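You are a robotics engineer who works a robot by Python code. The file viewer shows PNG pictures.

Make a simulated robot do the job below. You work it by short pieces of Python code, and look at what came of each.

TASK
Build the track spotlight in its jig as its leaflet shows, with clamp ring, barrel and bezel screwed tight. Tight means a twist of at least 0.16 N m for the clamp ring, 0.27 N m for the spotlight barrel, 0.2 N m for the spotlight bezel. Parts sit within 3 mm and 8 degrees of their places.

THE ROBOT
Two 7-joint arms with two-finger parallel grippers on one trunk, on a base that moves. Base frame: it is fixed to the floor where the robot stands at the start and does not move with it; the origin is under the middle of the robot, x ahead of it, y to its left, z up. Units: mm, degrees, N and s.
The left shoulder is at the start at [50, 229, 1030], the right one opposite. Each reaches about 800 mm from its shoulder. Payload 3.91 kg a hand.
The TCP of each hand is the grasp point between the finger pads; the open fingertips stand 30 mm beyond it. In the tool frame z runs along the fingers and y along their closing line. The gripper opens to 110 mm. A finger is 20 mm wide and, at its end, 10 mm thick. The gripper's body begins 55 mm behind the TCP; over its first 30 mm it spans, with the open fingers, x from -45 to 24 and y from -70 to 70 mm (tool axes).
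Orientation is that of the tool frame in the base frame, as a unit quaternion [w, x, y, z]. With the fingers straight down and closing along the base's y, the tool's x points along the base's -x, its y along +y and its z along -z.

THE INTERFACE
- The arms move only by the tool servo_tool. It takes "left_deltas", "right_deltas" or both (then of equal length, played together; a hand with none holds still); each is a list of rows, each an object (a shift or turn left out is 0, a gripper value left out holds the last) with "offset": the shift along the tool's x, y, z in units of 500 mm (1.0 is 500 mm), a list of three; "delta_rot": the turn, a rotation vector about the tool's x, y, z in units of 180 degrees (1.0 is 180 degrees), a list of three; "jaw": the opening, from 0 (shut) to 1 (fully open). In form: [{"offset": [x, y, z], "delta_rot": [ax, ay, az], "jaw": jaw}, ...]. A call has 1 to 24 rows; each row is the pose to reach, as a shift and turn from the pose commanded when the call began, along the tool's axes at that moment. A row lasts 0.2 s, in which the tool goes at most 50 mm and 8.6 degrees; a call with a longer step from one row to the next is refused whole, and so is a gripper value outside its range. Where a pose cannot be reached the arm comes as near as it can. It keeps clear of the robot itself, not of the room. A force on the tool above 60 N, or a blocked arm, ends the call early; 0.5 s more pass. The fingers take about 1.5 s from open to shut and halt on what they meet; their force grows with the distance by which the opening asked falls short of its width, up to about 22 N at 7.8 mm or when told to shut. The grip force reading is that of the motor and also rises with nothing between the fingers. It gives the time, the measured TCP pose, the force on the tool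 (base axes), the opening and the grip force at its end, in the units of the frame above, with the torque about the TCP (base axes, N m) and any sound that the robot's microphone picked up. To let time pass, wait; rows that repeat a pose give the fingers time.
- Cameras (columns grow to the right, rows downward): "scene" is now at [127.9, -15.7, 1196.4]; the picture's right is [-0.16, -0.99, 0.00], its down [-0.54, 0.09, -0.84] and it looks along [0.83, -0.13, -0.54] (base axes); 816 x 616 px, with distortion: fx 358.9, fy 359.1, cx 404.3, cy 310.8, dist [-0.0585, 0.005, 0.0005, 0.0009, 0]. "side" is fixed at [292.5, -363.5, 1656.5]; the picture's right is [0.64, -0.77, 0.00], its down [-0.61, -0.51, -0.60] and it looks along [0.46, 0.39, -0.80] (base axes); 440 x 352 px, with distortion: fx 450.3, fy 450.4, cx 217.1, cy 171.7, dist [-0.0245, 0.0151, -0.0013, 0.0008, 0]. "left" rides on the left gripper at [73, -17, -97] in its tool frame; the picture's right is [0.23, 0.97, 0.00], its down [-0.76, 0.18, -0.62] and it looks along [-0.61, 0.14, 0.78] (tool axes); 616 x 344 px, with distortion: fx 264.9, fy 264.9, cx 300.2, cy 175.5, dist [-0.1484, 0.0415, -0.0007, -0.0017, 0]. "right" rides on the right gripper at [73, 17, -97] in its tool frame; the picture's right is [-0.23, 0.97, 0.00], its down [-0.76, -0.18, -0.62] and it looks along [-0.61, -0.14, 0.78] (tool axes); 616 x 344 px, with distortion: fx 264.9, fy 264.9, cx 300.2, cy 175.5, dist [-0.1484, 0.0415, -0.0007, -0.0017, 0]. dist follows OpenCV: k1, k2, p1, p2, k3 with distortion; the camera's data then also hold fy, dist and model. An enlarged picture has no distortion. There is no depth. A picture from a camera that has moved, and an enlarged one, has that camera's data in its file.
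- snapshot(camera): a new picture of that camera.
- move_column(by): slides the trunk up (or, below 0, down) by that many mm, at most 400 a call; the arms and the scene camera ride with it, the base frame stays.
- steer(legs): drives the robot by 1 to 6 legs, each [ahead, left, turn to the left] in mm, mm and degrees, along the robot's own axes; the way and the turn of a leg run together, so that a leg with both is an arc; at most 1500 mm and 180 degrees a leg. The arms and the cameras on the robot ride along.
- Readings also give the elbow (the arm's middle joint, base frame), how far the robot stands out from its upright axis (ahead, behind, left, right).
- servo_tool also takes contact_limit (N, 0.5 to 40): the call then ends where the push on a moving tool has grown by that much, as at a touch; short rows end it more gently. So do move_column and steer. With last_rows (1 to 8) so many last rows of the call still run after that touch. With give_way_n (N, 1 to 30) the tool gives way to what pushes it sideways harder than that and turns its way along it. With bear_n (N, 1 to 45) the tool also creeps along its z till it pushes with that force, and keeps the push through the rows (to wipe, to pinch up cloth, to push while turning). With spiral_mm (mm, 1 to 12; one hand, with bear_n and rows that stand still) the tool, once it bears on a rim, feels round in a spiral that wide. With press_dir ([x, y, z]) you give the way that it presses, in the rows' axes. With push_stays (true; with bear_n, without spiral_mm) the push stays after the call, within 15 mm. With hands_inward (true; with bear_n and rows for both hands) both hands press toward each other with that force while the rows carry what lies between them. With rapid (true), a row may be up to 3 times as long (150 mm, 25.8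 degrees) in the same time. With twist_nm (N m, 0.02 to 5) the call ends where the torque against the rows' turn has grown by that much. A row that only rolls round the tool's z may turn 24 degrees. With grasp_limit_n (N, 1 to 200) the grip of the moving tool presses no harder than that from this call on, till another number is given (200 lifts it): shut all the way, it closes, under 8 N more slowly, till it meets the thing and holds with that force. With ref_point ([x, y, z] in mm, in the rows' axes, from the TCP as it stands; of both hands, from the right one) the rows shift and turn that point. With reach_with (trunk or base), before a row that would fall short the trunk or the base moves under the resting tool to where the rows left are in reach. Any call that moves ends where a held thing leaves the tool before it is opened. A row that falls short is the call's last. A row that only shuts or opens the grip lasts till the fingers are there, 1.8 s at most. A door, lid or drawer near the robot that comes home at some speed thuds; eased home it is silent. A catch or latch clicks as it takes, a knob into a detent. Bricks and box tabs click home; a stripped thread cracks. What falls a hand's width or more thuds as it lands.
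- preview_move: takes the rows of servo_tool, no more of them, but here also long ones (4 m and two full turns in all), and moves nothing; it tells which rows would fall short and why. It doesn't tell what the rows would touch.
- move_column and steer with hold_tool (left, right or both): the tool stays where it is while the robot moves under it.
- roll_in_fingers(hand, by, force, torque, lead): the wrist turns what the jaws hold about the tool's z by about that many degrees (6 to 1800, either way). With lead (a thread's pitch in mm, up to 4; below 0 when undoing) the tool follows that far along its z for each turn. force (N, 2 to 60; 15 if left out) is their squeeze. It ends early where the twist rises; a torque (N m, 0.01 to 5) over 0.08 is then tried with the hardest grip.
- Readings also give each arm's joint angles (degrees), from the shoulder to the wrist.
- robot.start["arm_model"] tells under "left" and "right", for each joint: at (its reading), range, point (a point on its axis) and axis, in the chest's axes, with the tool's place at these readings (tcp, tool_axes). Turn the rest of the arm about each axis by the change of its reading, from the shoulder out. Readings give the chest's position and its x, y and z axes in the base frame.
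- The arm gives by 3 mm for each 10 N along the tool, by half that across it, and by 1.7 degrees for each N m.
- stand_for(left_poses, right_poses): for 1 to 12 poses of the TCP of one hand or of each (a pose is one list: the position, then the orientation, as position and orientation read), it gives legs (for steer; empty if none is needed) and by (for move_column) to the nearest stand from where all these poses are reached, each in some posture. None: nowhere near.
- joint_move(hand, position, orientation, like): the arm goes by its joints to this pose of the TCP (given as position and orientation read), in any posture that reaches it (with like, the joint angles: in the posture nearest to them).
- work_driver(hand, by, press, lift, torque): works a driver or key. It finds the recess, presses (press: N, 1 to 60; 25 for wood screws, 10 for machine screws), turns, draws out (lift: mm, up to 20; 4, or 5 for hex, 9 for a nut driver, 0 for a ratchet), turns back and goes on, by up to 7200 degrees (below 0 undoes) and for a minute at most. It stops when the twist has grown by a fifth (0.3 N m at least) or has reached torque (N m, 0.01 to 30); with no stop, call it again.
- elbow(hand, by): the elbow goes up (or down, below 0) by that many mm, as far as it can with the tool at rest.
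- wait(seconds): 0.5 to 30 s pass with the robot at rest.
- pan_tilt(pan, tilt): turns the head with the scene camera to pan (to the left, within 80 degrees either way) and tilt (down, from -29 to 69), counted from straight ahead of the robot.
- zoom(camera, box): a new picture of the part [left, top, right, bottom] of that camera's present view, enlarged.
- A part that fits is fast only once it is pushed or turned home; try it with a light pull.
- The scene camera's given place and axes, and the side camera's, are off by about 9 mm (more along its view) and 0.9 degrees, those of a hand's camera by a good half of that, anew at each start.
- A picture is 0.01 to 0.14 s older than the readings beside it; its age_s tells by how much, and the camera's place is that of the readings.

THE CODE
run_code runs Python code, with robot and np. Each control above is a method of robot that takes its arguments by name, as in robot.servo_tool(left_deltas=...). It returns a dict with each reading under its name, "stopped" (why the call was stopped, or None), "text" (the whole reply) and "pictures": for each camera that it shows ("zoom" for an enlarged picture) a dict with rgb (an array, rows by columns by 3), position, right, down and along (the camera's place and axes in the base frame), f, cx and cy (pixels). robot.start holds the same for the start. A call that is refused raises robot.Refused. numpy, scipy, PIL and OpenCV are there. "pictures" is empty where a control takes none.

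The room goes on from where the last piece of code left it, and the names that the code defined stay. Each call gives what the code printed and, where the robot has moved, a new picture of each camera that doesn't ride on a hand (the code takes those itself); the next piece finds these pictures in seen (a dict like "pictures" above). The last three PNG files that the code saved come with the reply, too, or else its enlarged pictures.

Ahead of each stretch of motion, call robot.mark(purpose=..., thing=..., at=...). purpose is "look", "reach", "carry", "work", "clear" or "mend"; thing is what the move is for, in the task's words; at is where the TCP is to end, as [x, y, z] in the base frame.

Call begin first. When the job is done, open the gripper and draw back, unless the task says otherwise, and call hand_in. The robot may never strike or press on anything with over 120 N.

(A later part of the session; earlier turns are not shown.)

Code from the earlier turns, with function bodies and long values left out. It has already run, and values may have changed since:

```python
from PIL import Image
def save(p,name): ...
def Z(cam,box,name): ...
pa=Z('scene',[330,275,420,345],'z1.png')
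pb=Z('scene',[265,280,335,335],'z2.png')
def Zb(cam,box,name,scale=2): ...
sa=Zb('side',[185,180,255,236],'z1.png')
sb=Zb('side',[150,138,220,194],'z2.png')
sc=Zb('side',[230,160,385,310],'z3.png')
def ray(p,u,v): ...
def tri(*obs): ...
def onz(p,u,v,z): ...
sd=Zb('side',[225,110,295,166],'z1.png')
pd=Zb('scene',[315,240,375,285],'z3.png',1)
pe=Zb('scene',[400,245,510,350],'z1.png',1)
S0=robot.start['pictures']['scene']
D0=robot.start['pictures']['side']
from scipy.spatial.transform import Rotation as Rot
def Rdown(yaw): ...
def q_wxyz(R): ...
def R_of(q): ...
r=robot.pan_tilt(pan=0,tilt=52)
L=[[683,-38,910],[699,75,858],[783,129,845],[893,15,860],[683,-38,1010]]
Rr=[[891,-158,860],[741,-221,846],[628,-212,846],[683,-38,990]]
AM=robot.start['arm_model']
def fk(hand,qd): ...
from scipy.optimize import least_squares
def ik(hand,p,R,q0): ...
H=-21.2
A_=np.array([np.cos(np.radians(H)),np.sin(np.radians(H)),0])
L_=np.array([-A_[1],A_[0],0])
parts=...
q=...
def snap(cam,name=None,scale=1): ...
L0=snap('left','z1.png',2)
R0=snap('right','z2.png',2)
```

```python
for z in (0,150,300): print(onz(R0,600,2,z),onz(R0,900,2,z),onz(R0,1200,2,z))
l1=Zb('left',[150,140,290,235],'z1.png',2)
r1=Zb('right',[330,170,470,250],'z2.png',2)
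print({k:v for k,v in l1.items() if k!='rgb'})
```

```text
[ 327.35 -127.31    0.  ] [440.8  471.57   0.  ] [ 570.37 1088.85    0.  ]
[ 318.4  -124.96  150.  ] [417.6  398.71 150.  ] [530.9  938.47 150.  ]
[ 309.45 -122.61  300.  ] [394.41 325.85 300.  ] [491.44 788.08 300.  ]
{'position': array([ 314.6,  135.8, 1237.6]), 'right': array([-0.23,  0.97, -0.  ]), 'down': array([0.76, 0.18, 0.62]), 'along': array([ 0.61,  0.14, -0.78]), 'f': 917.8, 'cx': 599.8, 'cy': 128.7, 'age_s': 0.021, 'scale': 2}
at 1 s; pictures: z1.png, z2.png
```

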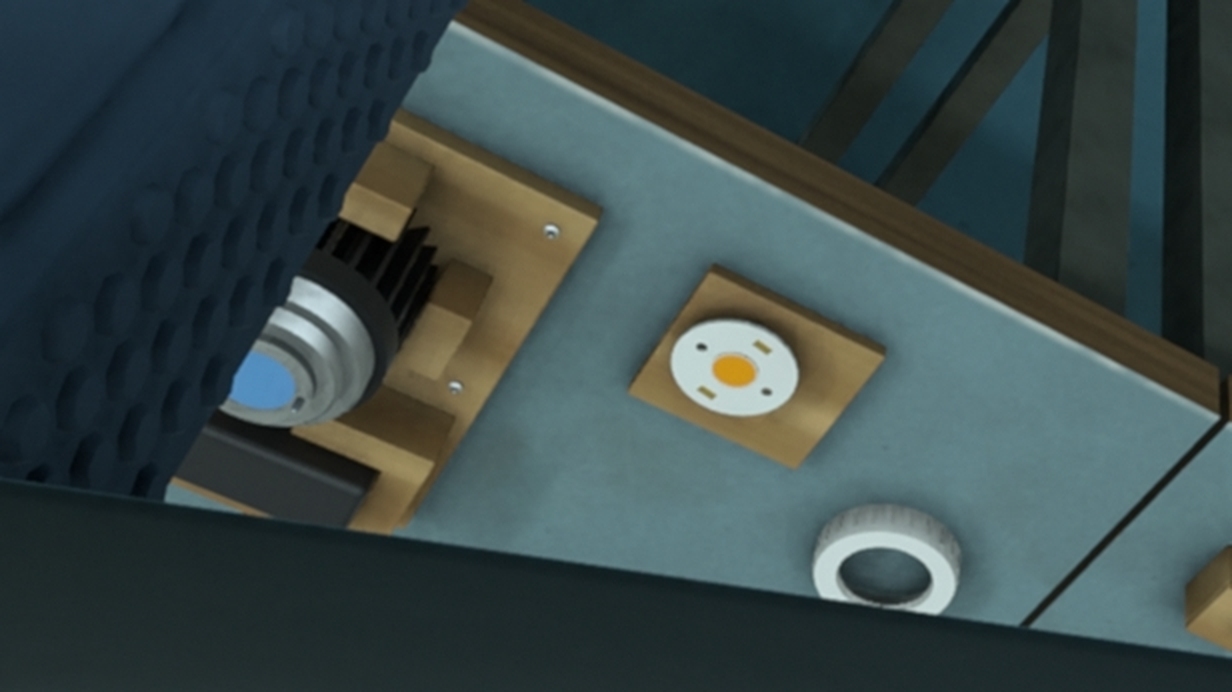

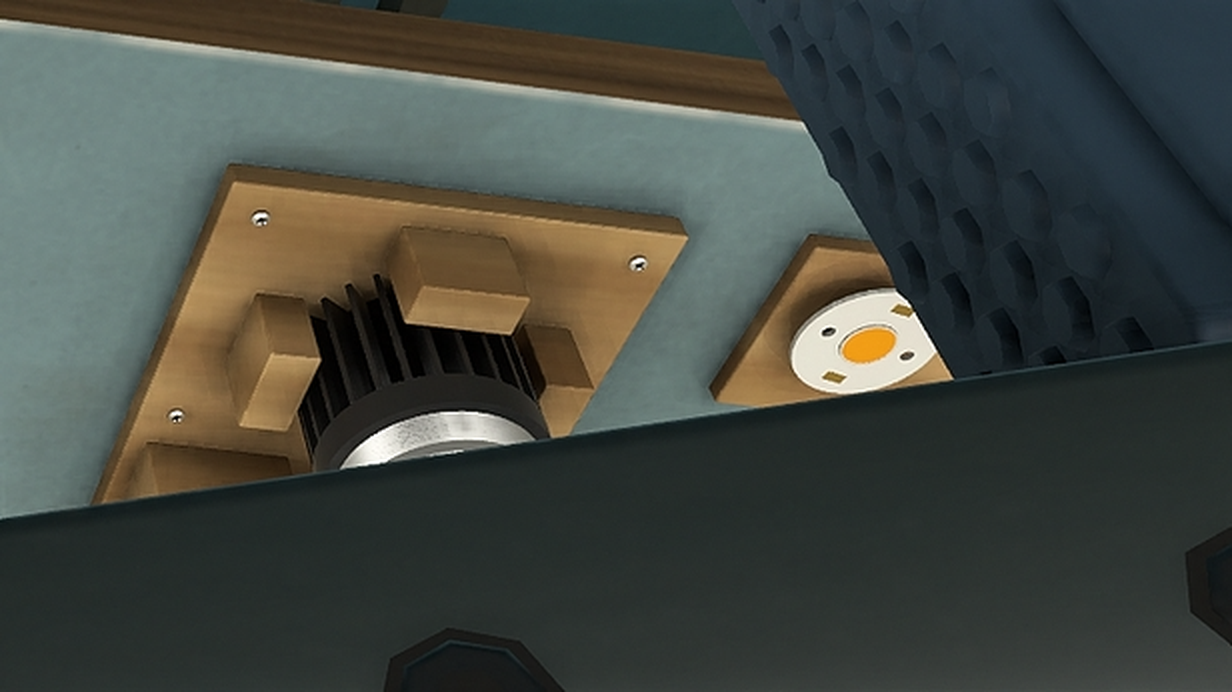

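```python
tgt=278*A_+120*L_
d=tgt[:2]-np.array([4.3,1.2]); th=np.radians(H-0.1)
M=np.array([[np.sin(th)/th,-(1-np.cos(th))/th],[(1-np.cos(th))/th,np.sin(th)/th]])
uv=np.linalg.solve(M,d); print(tgt,uv)
robot.mark(purpose='reach',thing='LED board',at=[699,75,860])
r=robot.steer(legs=[[float(uv[0]),float(uv[1]),float(np.degrees(th))]]); print(r['text'])
```

```text
[302.58  11.35   0.  ] [292.95  65.47]
time_s: 3.5
left_position: [720.4, 14.7, 1140.6]
left_orientation: [0.001, 0.181, 0.983, -0.001]
left_ft_force: [0.8, -0.3, 0.7]
left_wrist_torque: [0.01, -0.02, 0.0]
left_width: 110.0
left_gripper_force: 0.0
left_joint angles: [127.3, 34.6, -83.7, 90.3, -56.4, 115.2, -114.7]
left_elbow: [687.0, 280.3, 1194.3]
right_position: [567.3, -224.0, 1095.6]
right_orientation: [0.001, 0.182, 0.983, 0.0]
right_ft_force: [-0.1, 0.5, 0.7]
right_wrist_torque: [-0.04, -0.01, -0.04]
right_width: 109.8
right_gripper_force: 0.0
right_joint angles: [115.0, 34.5, -68.5, 107.4, -56.6, 115.2, -95.3]
right_elbow: [432.6, -455.6, 1146.1]
trunk travel left (down, up): [-250.0, 253.0]
robot x, y, heading: [305.1, 6.8, -21.1]
stands out: [433.0, 295.0, 453.0, 456.0]
chest position: [304.4, 10.1, 1031.1]
chest axes: [[0.9342, -0.3567, -0.0003], [0.3567, 0.9342, 0.0001], [0.0003, -0.0002, 1.0]]
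head pan, tilt: [0.1, 52.0]
at 4 s; pictures: scene, side
```

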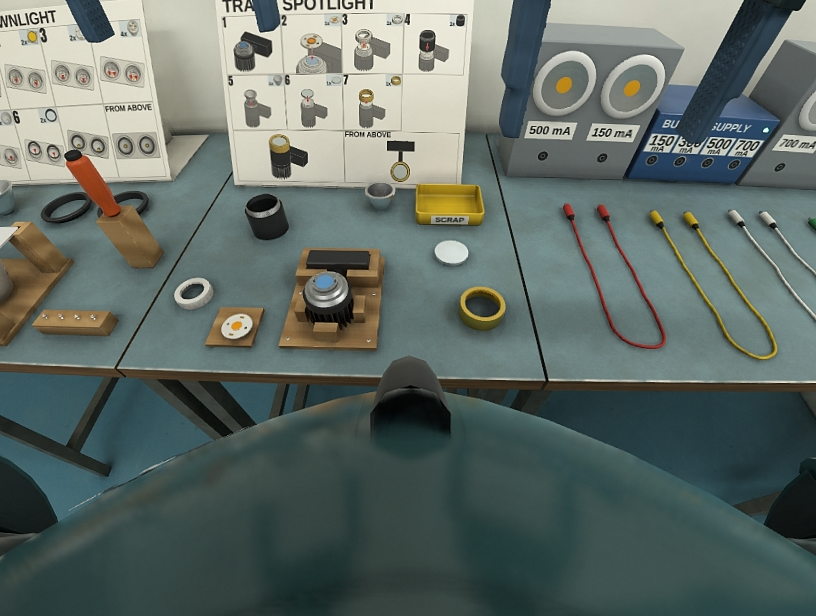

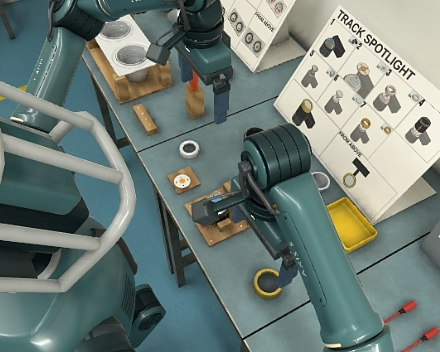

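```python
S1=dict(seen['scene'])
Zb('scene',[215,0,345,135],'z1.png',1); Zb('scene',[335,0,475,135],'z2.png',1); Zb('scene',[225,120,495,240],'z3.png',1);
```

```text
at 4 s; pictures: z1.png, z2.png, z3.png
```

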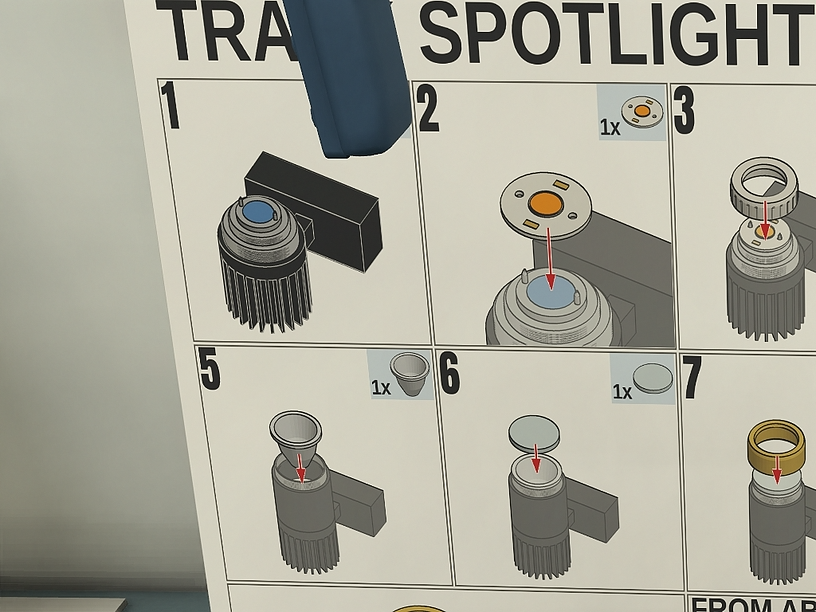

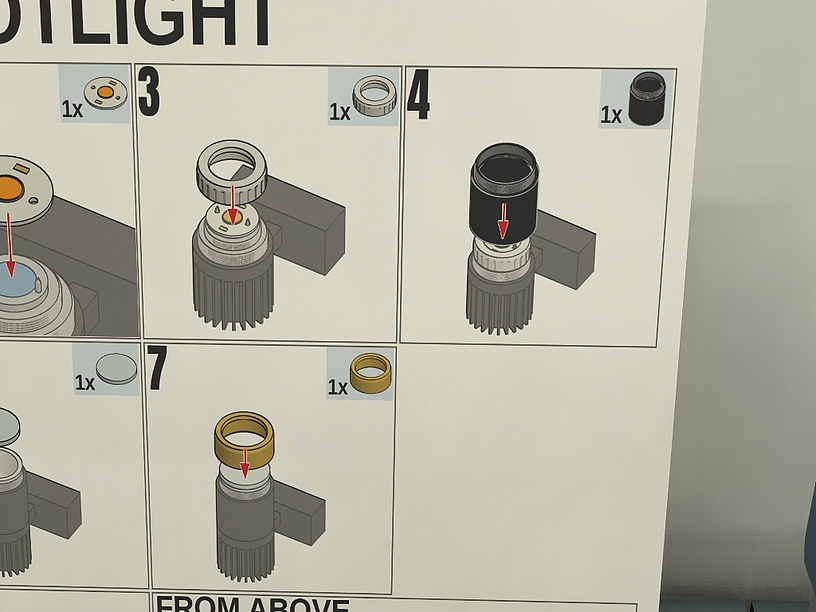

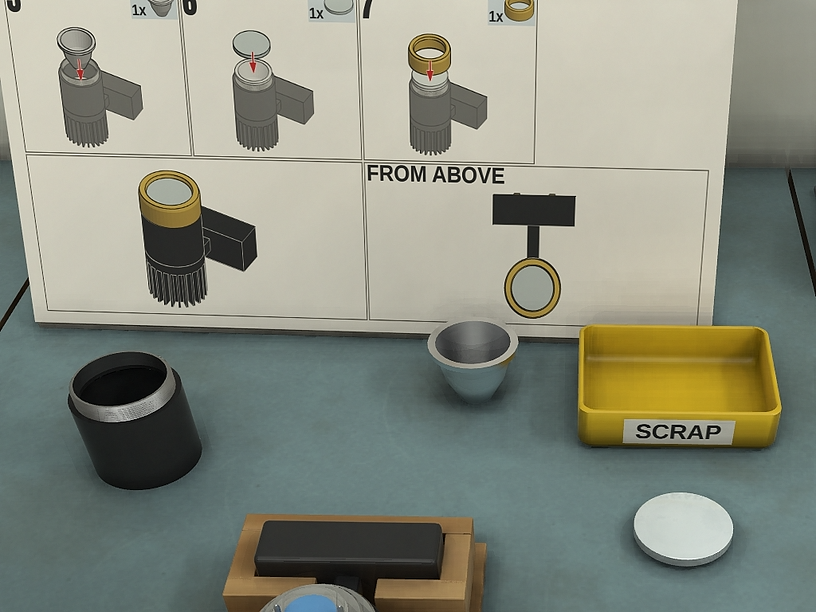

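```python
qa=Zb('scene',[275,250,385,352],'z1.png',1); qb=Zb('scene',[168,270,272,350],'z2.png',1); qc=Zb('scene',[230,185,310,245],'z3.png',1)
print({k:v for k,v in qa.items() if k!='rgb'})
```

```text
{'position': array([ 409.6,  -29.5, 1165.7]), 'right': array([-0.36, -0.93, -0.  ]), 'down': array([-0.74,  0.28, -0.62]), 'along': array([ 0.58, -0.22, -0.79]), 'f': 2133.5, 'cx': 853.5, 'cy': 365.1, 'age_s': 0.039, 'scale': 1}
at 4 s; pictures: z1.png, z2.png, z3.png
```

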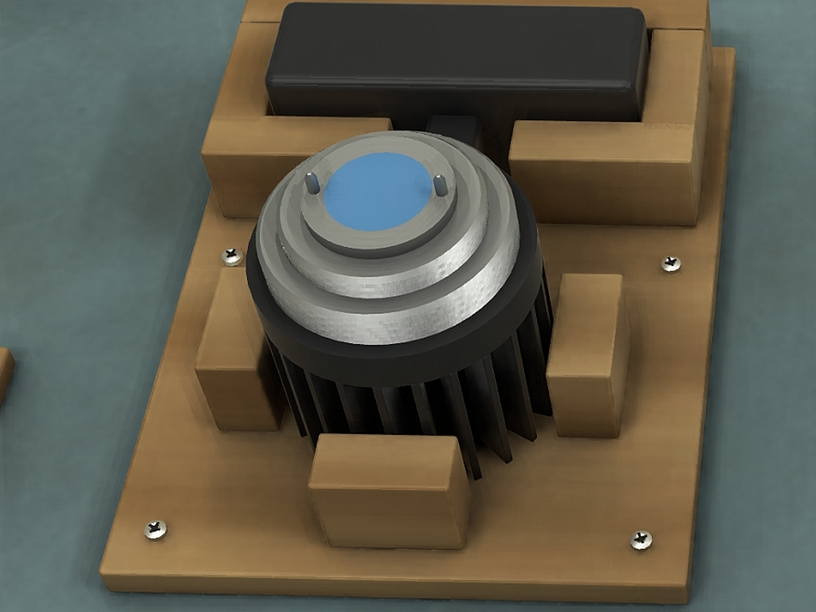

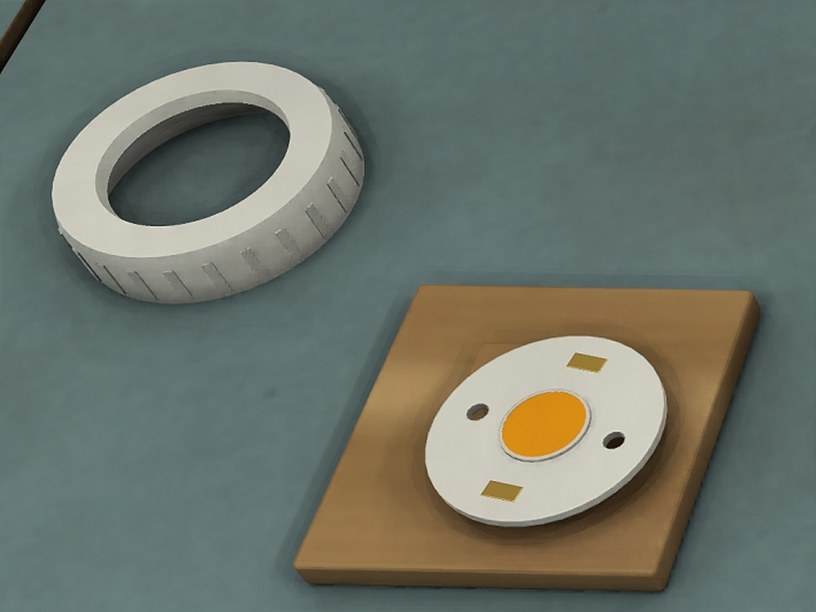

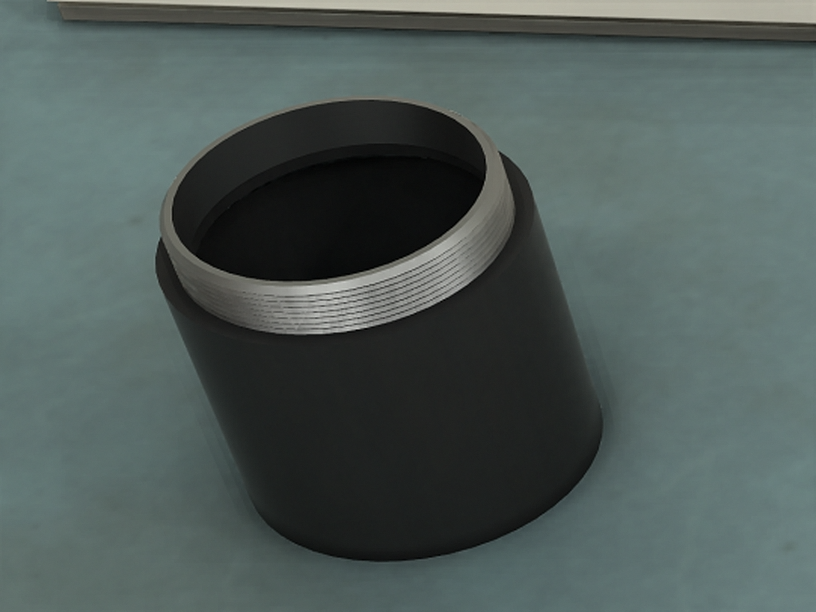

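```python
qd=Zb('scene',[350,172,410,217],'z1.png',1); qe=Zb('scene',[421,230,481,275],'z2.png',1); qf=Zb('scene',[447,280,517,335],'z3.png',1)
```

```text
at 4 s; pictures: z1.png, z2.png, z3.png
```

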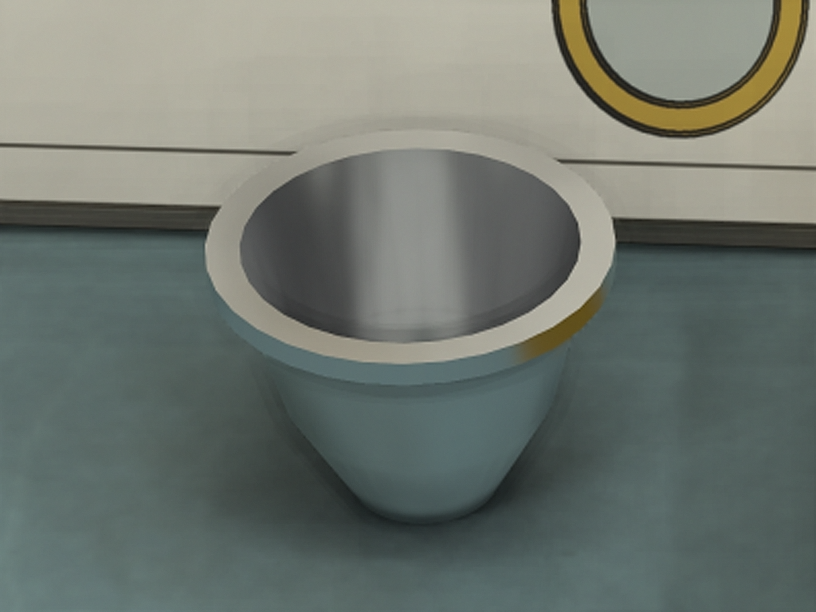

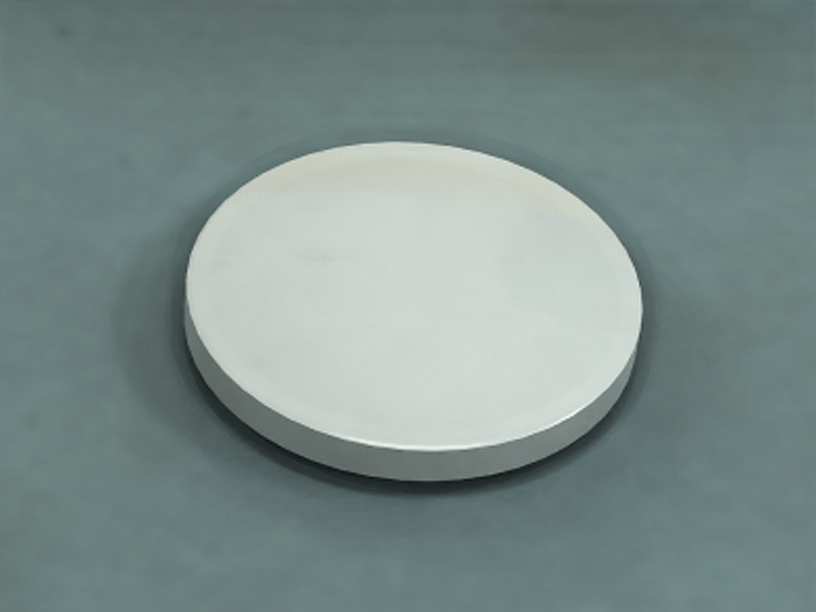

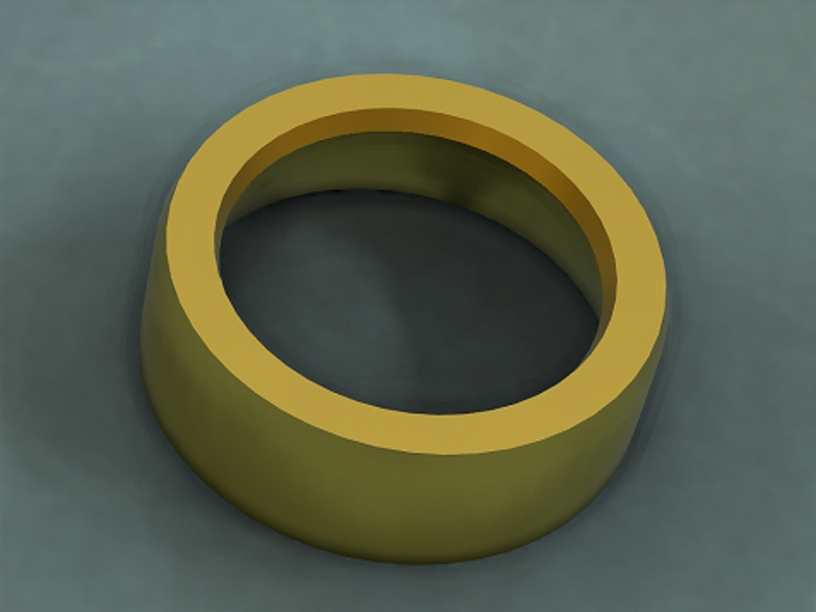

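```python
L1=snap('left','z1.png',2)
def proj(p,X):
    X=np.atleast_2d(X)-np.array(p['position']); z=X@np.array(p['along']); x=X@np.array(p['right'])/z; y=X@np.array(p['down'])/z
    if p.get('dist') is not None:
        k1,k2,p1,p2,k3=p['dist']; r2=x*x+y*y; g=1+k1*r2+k2*r2**2+k3*r2**3
        x,y=x*g+2*p1*x*y+p2*(r2+2*x*x),y*g+p1*(r2+2*y*y)+2*p2*x*y
    uv=np.c_[p['f']*x+p['cx'],p.get('fy',p['f'])*y+p['cy']]; s=p.get('scale',1)
    return (uv+.5)*s-.5
def box_at(P,X,w,asp=344/616):
    uv=(proj(P,X)[0]+.5)/P.get('scale',1)-.5
    Hh,W=P['rgb'].shape[:2]; h=w*asp
    l=min(max(uv[0]-w/2,0),W-w); t=min(max(uv[1]-h/2,0),Hh-h)
    return [int(round(l)),int(round(t)),int(round(l+w)),int(round(t+h))]
la=Zb('left',box_at(L1,[690,-38,840],150),'z2.png',2)
lb=Zb('left',box_at(L1,[735,100,830],130),'z3.png',2)
```

```text
at 4 s; pictures: z1.png, z2.png, z3.png
```

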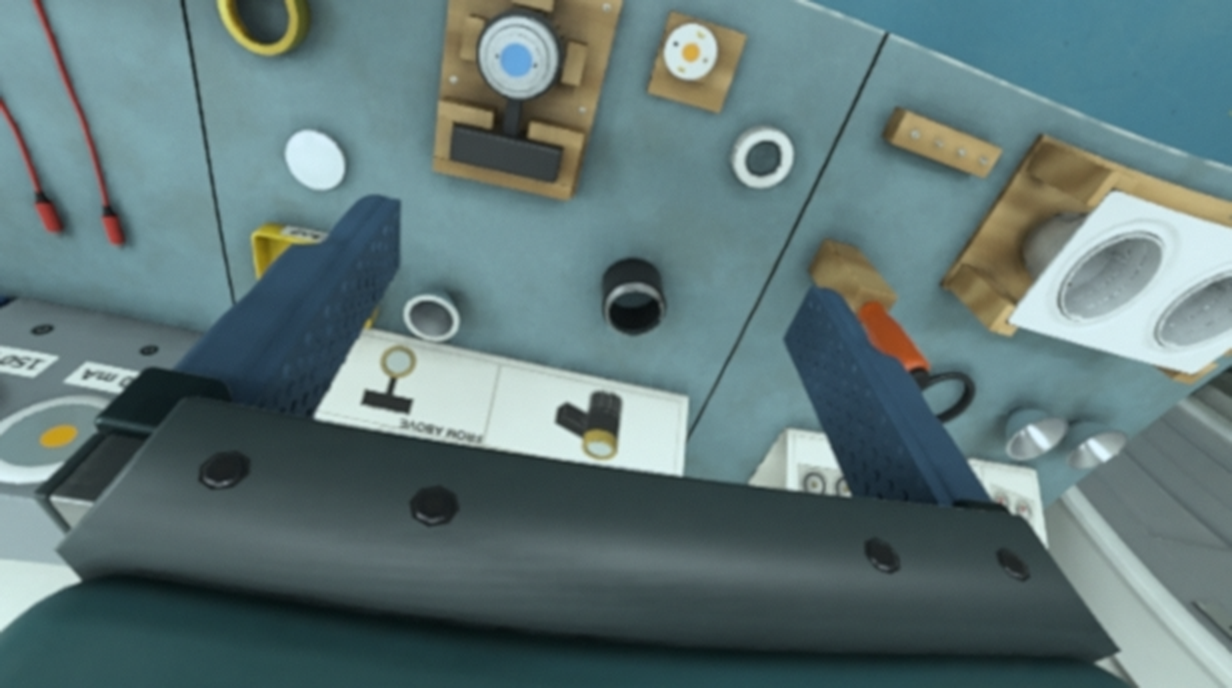

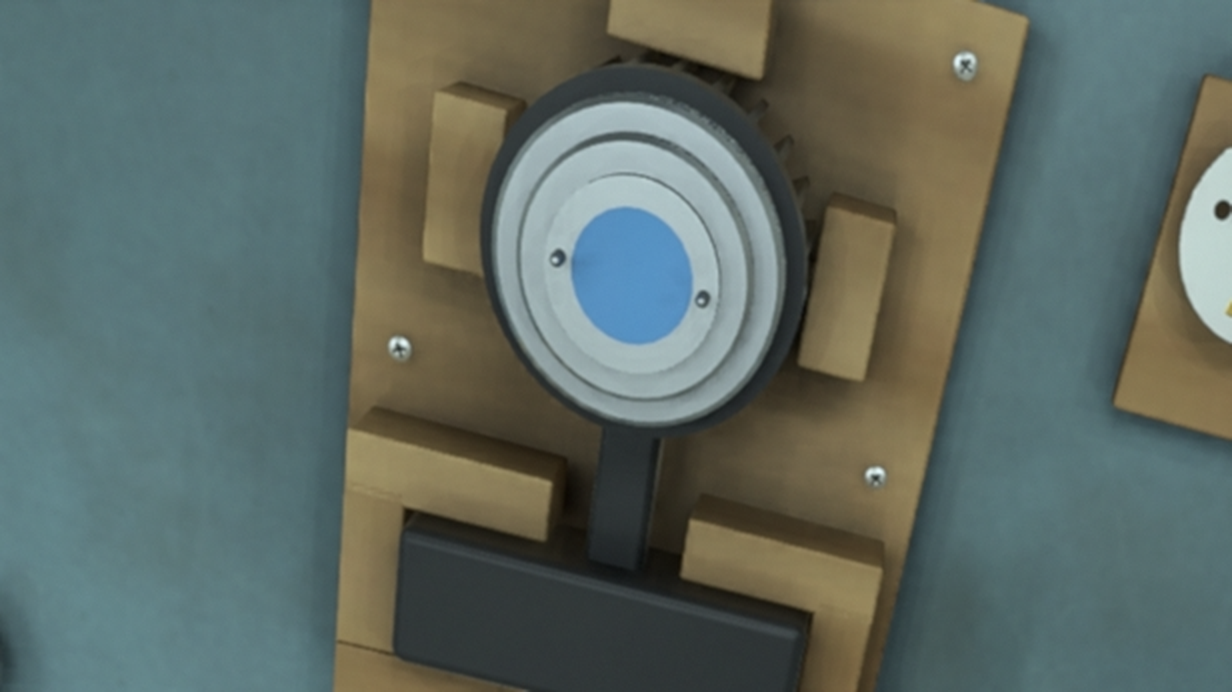

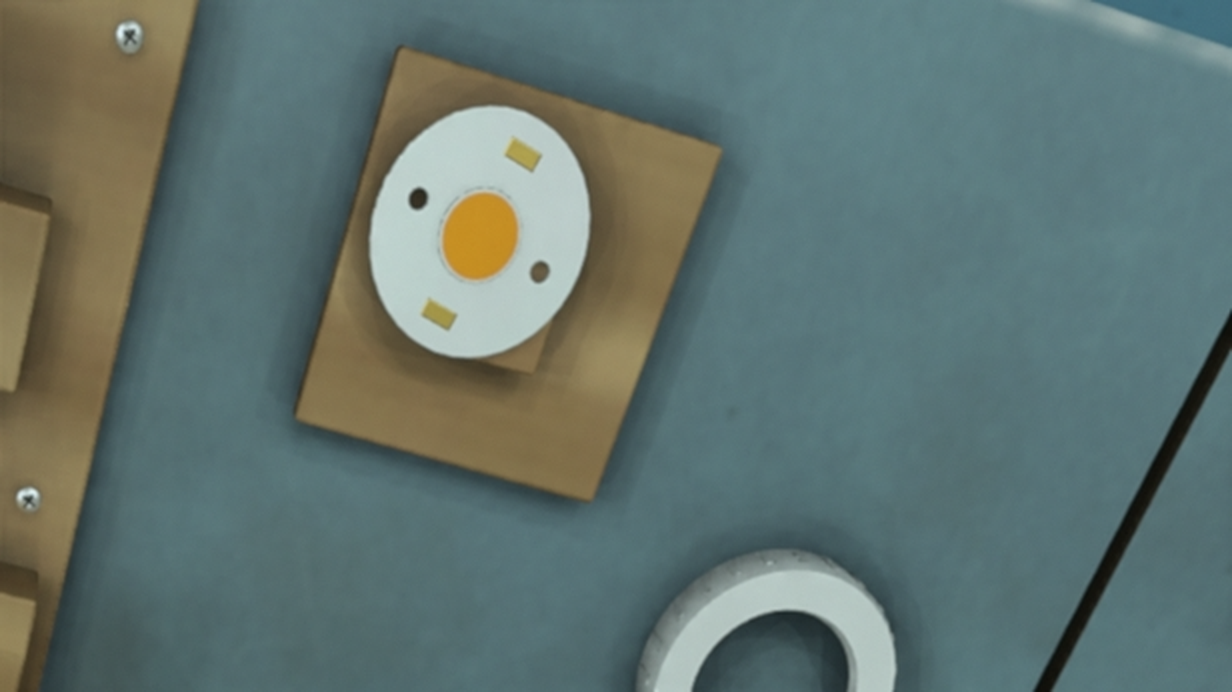

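```python
lc=Zb('left',box_at(L1,[890,15,845],110),'z1.png',2)
ld=Zb('left',box_at(L1,[891,-158,835],110),'z2.png',2)
le=Zb('left',box_at(L1,[741,-221,820],110),'z3.png',2)
lf=Zb('left',box_at(L1,[783,129,825],100),'z4.png',2)
for n in ('z1','z2','z3','z4'): pass
ims=[Image.open(n+'.png') for n in ('z1','z2','z3','z4')]
ims[3].save('z1.png'); ims[0].save('z2.png'); ims[1].save('z3.png')
import os; os.remove('z4.png')
```

```text
Traceback (most recent call last):
  File "code16", line 7, in <module>
    ims[3].save('z1.png'); ims[0].save('z2.png'); ims[1].save('z3.png')
                           ~~~~~~~~~~~^^^^^^^^^^
OSError: broken data stream when reading image file
at 4 s; pictures: z3.png, z4.png, z1.png
```

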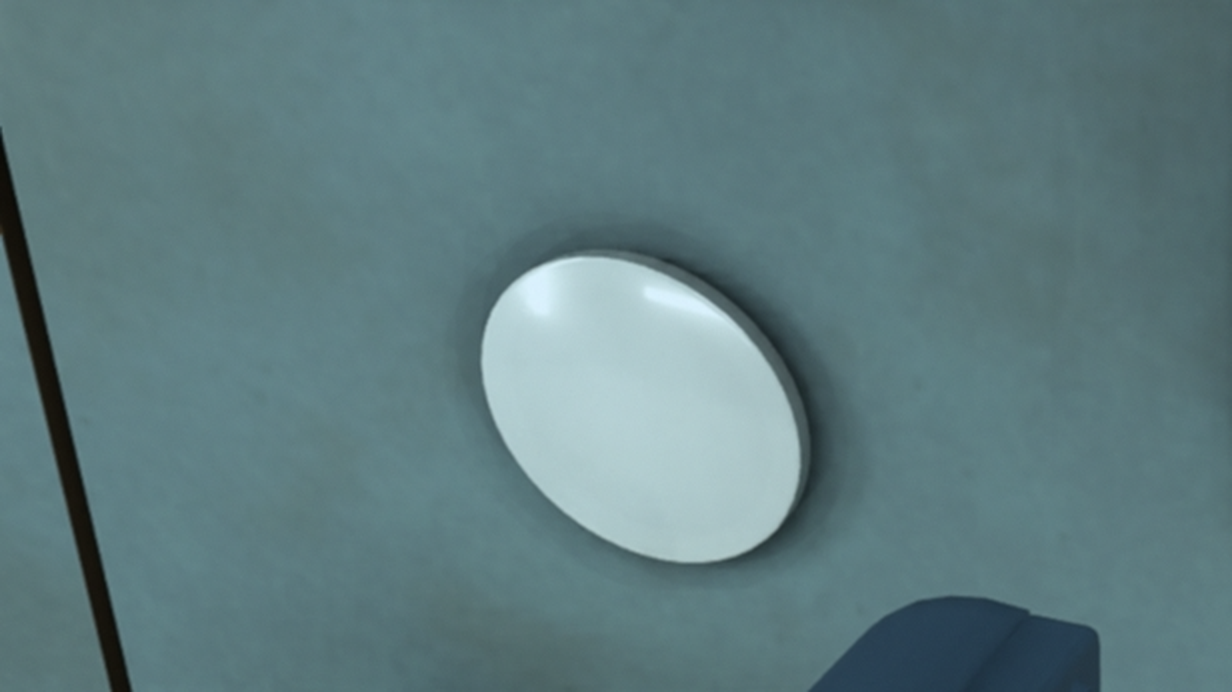

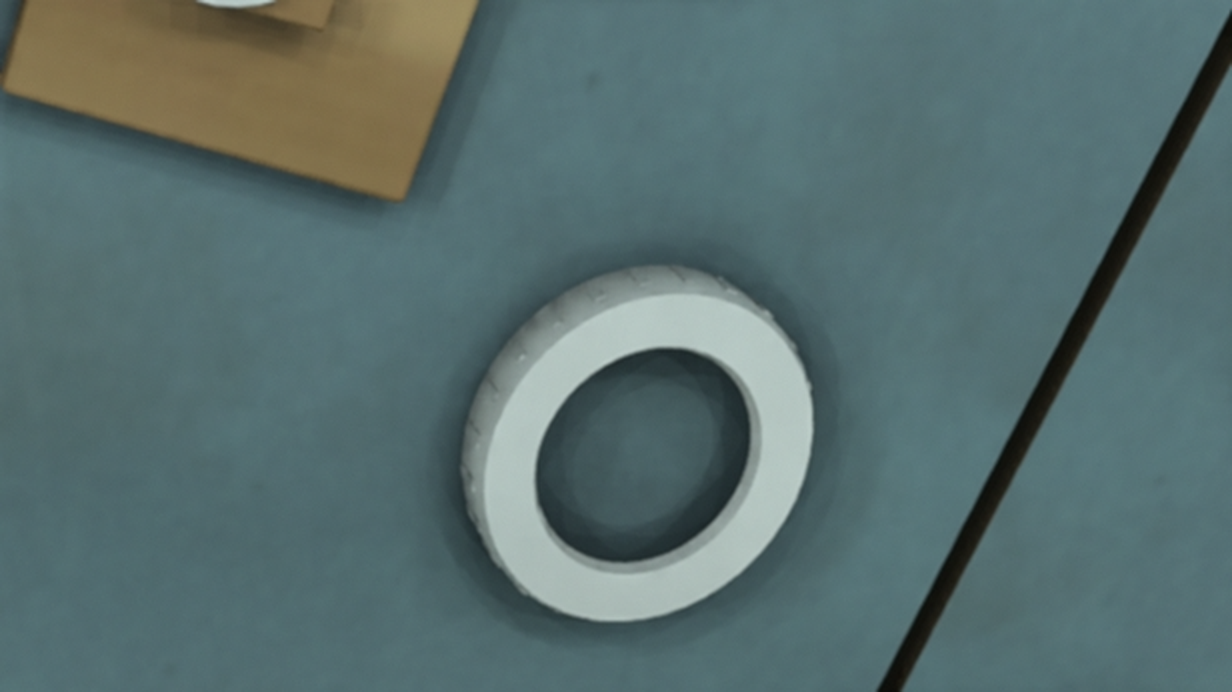

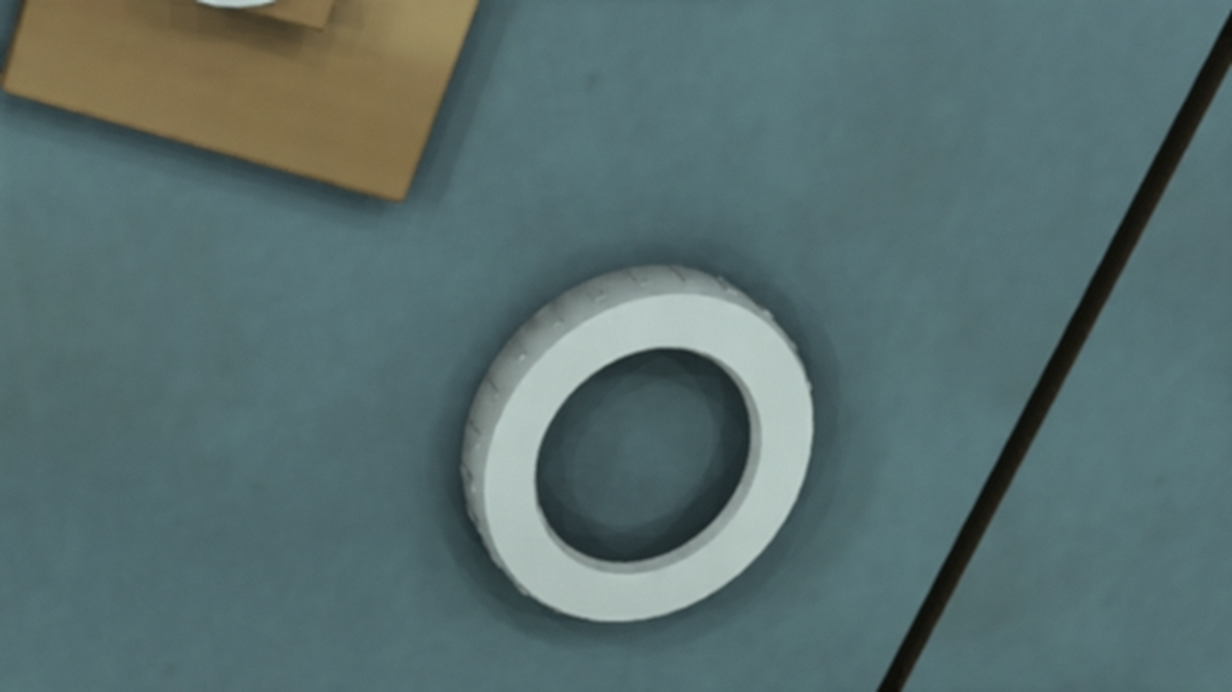

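```python
from scipy import ndimage as ndi
import cv2
for p in (pa,pb,pd,pe,qa,qb,qc,qd,qe,qf,S0,S1): p['cam']='scene'
for p in (sa,sb,sc,sd,D0): p['cam']='side'
for p in (l1,la,lb,lc,ld,le,lf,L0,L1): p['cam']='left'
for p in (r1,R0): p['cam']='right'
CAL={c:np.zeros(6) for c in ('scene','side','left','right')}
def cor(p,cal=None):
    c=(cal or CAL)[p['cam']]
    Rm=np.c_[p['right'],p['down'],p['along']]
    U,_,Vt=np.linalg.svd(Rm); Rm=U@Vt
    R2=Rm@Rot.from_rotvec(np.radians(c[3:6])).as_matrix()
    q={k:v for k,v in p.items()}
    q['position']=np.array(p['position'])+Rm@c[:3]; q['right'],q['down'],q['along']=R2.T
    return q
PO={ 'pad':[(pa,362,151),(sa,394,252),(qa,378,191),(la,632,276)],
 's1':[(pa,99,456),(sa,67,321),(qa,155,529),(la,965,65),(lb,129,36),(l1,551,231),(r1,638,264)],
 's2':[(pa,632,330),(sa,706,571),(qa,671,263),(la,400,348),(r1,177,416)],
 's3':[(pa,546,519),(qa,641,540),(r1,261,218)],
 's4':[(sa,431,156),(qa,232,256),(la,875,477),(lb,28,498),(l1,456,387)],
 'led':[(pb,521,402),(sb,404,537),(qb,544,424),(lb,480,236),(l1,734,371),(r1,869,344)],
 'hL':[(pb,464,387),(sb,388,486),(qb,478,411),(lb,540,272),(l1,767,392),(r1,907,356)],
 'hR':[(pb,579,421),(sb,421,591),(qb,614,440),(lb,418,198),(l1,701,347),(r1,828,332)],
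 'pinL':[(pa,306,125),(sa,359,184),(qa,310,174),(la,703,300)],
 'pinR':[(pa,418,139),(sa,430,292),(qa,439,176),(la,557,259)],
 'ringc':[(pb,260,195),(sb,492,122),(qb,192,159),(lf,649,457)],
 'barc':[(pd,356,227),(sd,385,308),(qc,331,190)],
 'lensc':[(pe,436,310),(sc,419,410),(qe,414,295),(le,642,409)],
 'bezc':[(pe,506,460),(sc,257,569),(qf,416,262)],
 'refc':[(sc,490,95),(qd,410,245),(L1,432,316)]}
def bundle(PO,verbose=True):
    names=list(PO); cams=list(CAL)
    x0=np.r_[np.concatenate([CAL[c] for c in cams]),np.concatenate([tri(*[(cor(p),u,v) for p,u,v in PO[n]])[0] for n in names])]
    def f(x,det=False):
        cal={c:x[6*i:6*i+6] for i,c in enumerate(cams)}; res=[]; cache={}; D={}
        for j,n in enumerate(names):
            X=x[24+3*j:27+3*j]
            for p,u,v in PO[n]:
                if id(p) not in cache: cache[id(p)]=cor(p,cal)
                q=cache[id(p)]; e=proj(q,X)[0]-[u,v]
                mm=e*((X-q['position'])@q['along'])/(q['f']*q.get('scale',1))
                res.append(mm/(0.3 if n[-1]!='c' else 0.7)); D.setdefault(n,[]).append(round(float(np.linalg.norm(mm)),2))
        for c in cams:
            s=(5,0.5) if c in('scene','side') else (3,0.3)
            res.append(cal[c]/np.r_[[s[0]]*3,[s[1]]*3])
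        return D if det else np.concatenate(res)
    s=least_squares(f,x0,loss='soft_l1')
    for i,c in enumerate(cams): CAL[c]=s.x[6*i:6*i+6]
    P={n:s.x[24+3*j:27+3*j] for j,n in enumerate(names)}
    if verbose:
        D=f(s.x,True); sd_=np.sqrt(np.diag(np.linalg.inv(s.jac.T@s.jac)))
        for i,c in enumerate(cams): print(c,CAL[c],sd_[6*i:6*i+6])
        for j,n in enumerate(names): print(n,P[n],sd_[24+3*j:27+3*j],D[n])
    return P
PT=bundle(PO)
```

```text
scene [ -1.29   6.58 -11.82   0.29  -0.32  -0.3 ] [2.55 2.24 2.03 0.18 0.1  0.17]
side [ 2.4  -1.65 -6.7  -0.25  0.39  0.48] [3.43 3.23 3.24 0.17 0.18 0.18]
left [-2.62 -1.17  5.67  0.28  0.16  0.13] [2.85 2.39 2.16 0.18 0.16 0.16]
right [ 1.7   0.34 -0.49 -0.09  0.13 -0.24] [2.52 2.21 2.24 0.23 0.23 0.2 ]
pad [695.58 -35.72 867.72] [2.14 2.52 2.26] [0.14, 0.05, 0.02, 0.06]
s1 [677.47  25.26 807.59] [2.2  2.64 2.34] [0.12, 0.14, 0.13, 0.1, 0.11, 0.27, 0.11]
s2 [709.12 -95.14 808.03] [2.11 2.43 2.47] [0.04, 0.25, 0.06, 0.22, 0.08]
s3 [639.94 -67.11 807.96] [2.12 2.43 2.3 ] [0.06, 0.06, 0.03]
s4 [746.64  -2.79 807.47] [2.35 2.62 2.51] [0.18, 0.17, 0.21, 0.13, 0.07]
led [713.8   82.04 814.15] [2.37 2.79 2.37] [0.02, 0.08, 0.06, 0.03, 0.17, 0.22]
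hL [720.86  92.39 813.71] [2.4  2.82 2.38] [0.03, 0.04, 0.17, 0.1, 0.09, 0.07]
hR [706.73  71.57 813.86] [2.34 2.76 2.36] [0.15, 0.08, 0.01, 0.09, 0.05, 0.12]
pinL [700.17 -24.23 872.25] [2.17 2.56 2.26] [0.18, 0.15, 0.09, 0.36]
pinR [690.88 -47.28 872.26] [2.12 2.5  2.25] [0.05, 0.08, 0.12, 0.25]
ringc [801.71 138.49 809.79] [2.87 3.04 2.81] [0.65, 0.38, 0.29, 0.55]
barc [911.88  18.74 847.69] [3.33 2.85 3.07] [0.28, 0.06, 0.2]
lensc [ 749.07 -229.14  806.94] [2.13 2.33 2.81] [0.16, 0.19, 0.33, 0.33]
bezc [ 635.44 -218.4   818.83] [1.87 2.23 2.57] [0.2, 0.14, 0.08]
refc [ 900.63 -167.49  833.59] [2.88 2.6  3.1 ] [0.65, 0.08, 0.71]
at 4 s; pictures: none, as the robot has not moved
```

```python
f1=Zb('left',[110,85,270,215],'z1.png',2); f2=Zb('left',[340,130,520,260],'z2.png',2); f3=Zb('scene',[40,0,300,60],'z3.png',1)
f1['cam']=f2['cam']='left'; f3['cam']='scene'
ST1=r
def tcp(r,h='left'): return np.array(r[h+'_position'],float),R_of(r[h+'_orientation'])
for rr,P in ((robot.start,L0),(ST1,L1)):
    p,R=tcp(rr); print(R.inv().apply(P['position']-p),R.inv().apply(np.array([P['right'],P['down'],P['along']])).round(4).tolist())
p,R=tcp(ST1)
for P,s in ((f1,-1),(f2,1)):
    print(proj(cor(P),p+R.apply([[10,s*55,30],[-10,s*55,30],[10,s*65,30],[0,s*55,30],[0,s*55,0]])).round(0).tolist())
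```

```text
[ 72.73 -16.56 -96.23] [[0.2263, 0.9741, 0.0025], [-0.7614, 0.1784, -0.6232], [-0.6076, 0.139, 0.782]]
[ 71.96 -16.01 -98.74] [[0.2276, 0.9737, -0.0028], [-0.7632, 0.1767, -0.6215], [-0.6047, 0.1436, 0.7834]]
[[686.0, 99.0], [688.0, 275.0], [579.0, 76.0], [687.0, 191.0], [579.0, 347.0]]
[[433.0, 78.0], [357.0, 215.0], [513.0, 95.0], [394.0, 150.0], [482.0, 319.0]]
at 4 s; pictures: z1.png, z2.png, z3.png
```

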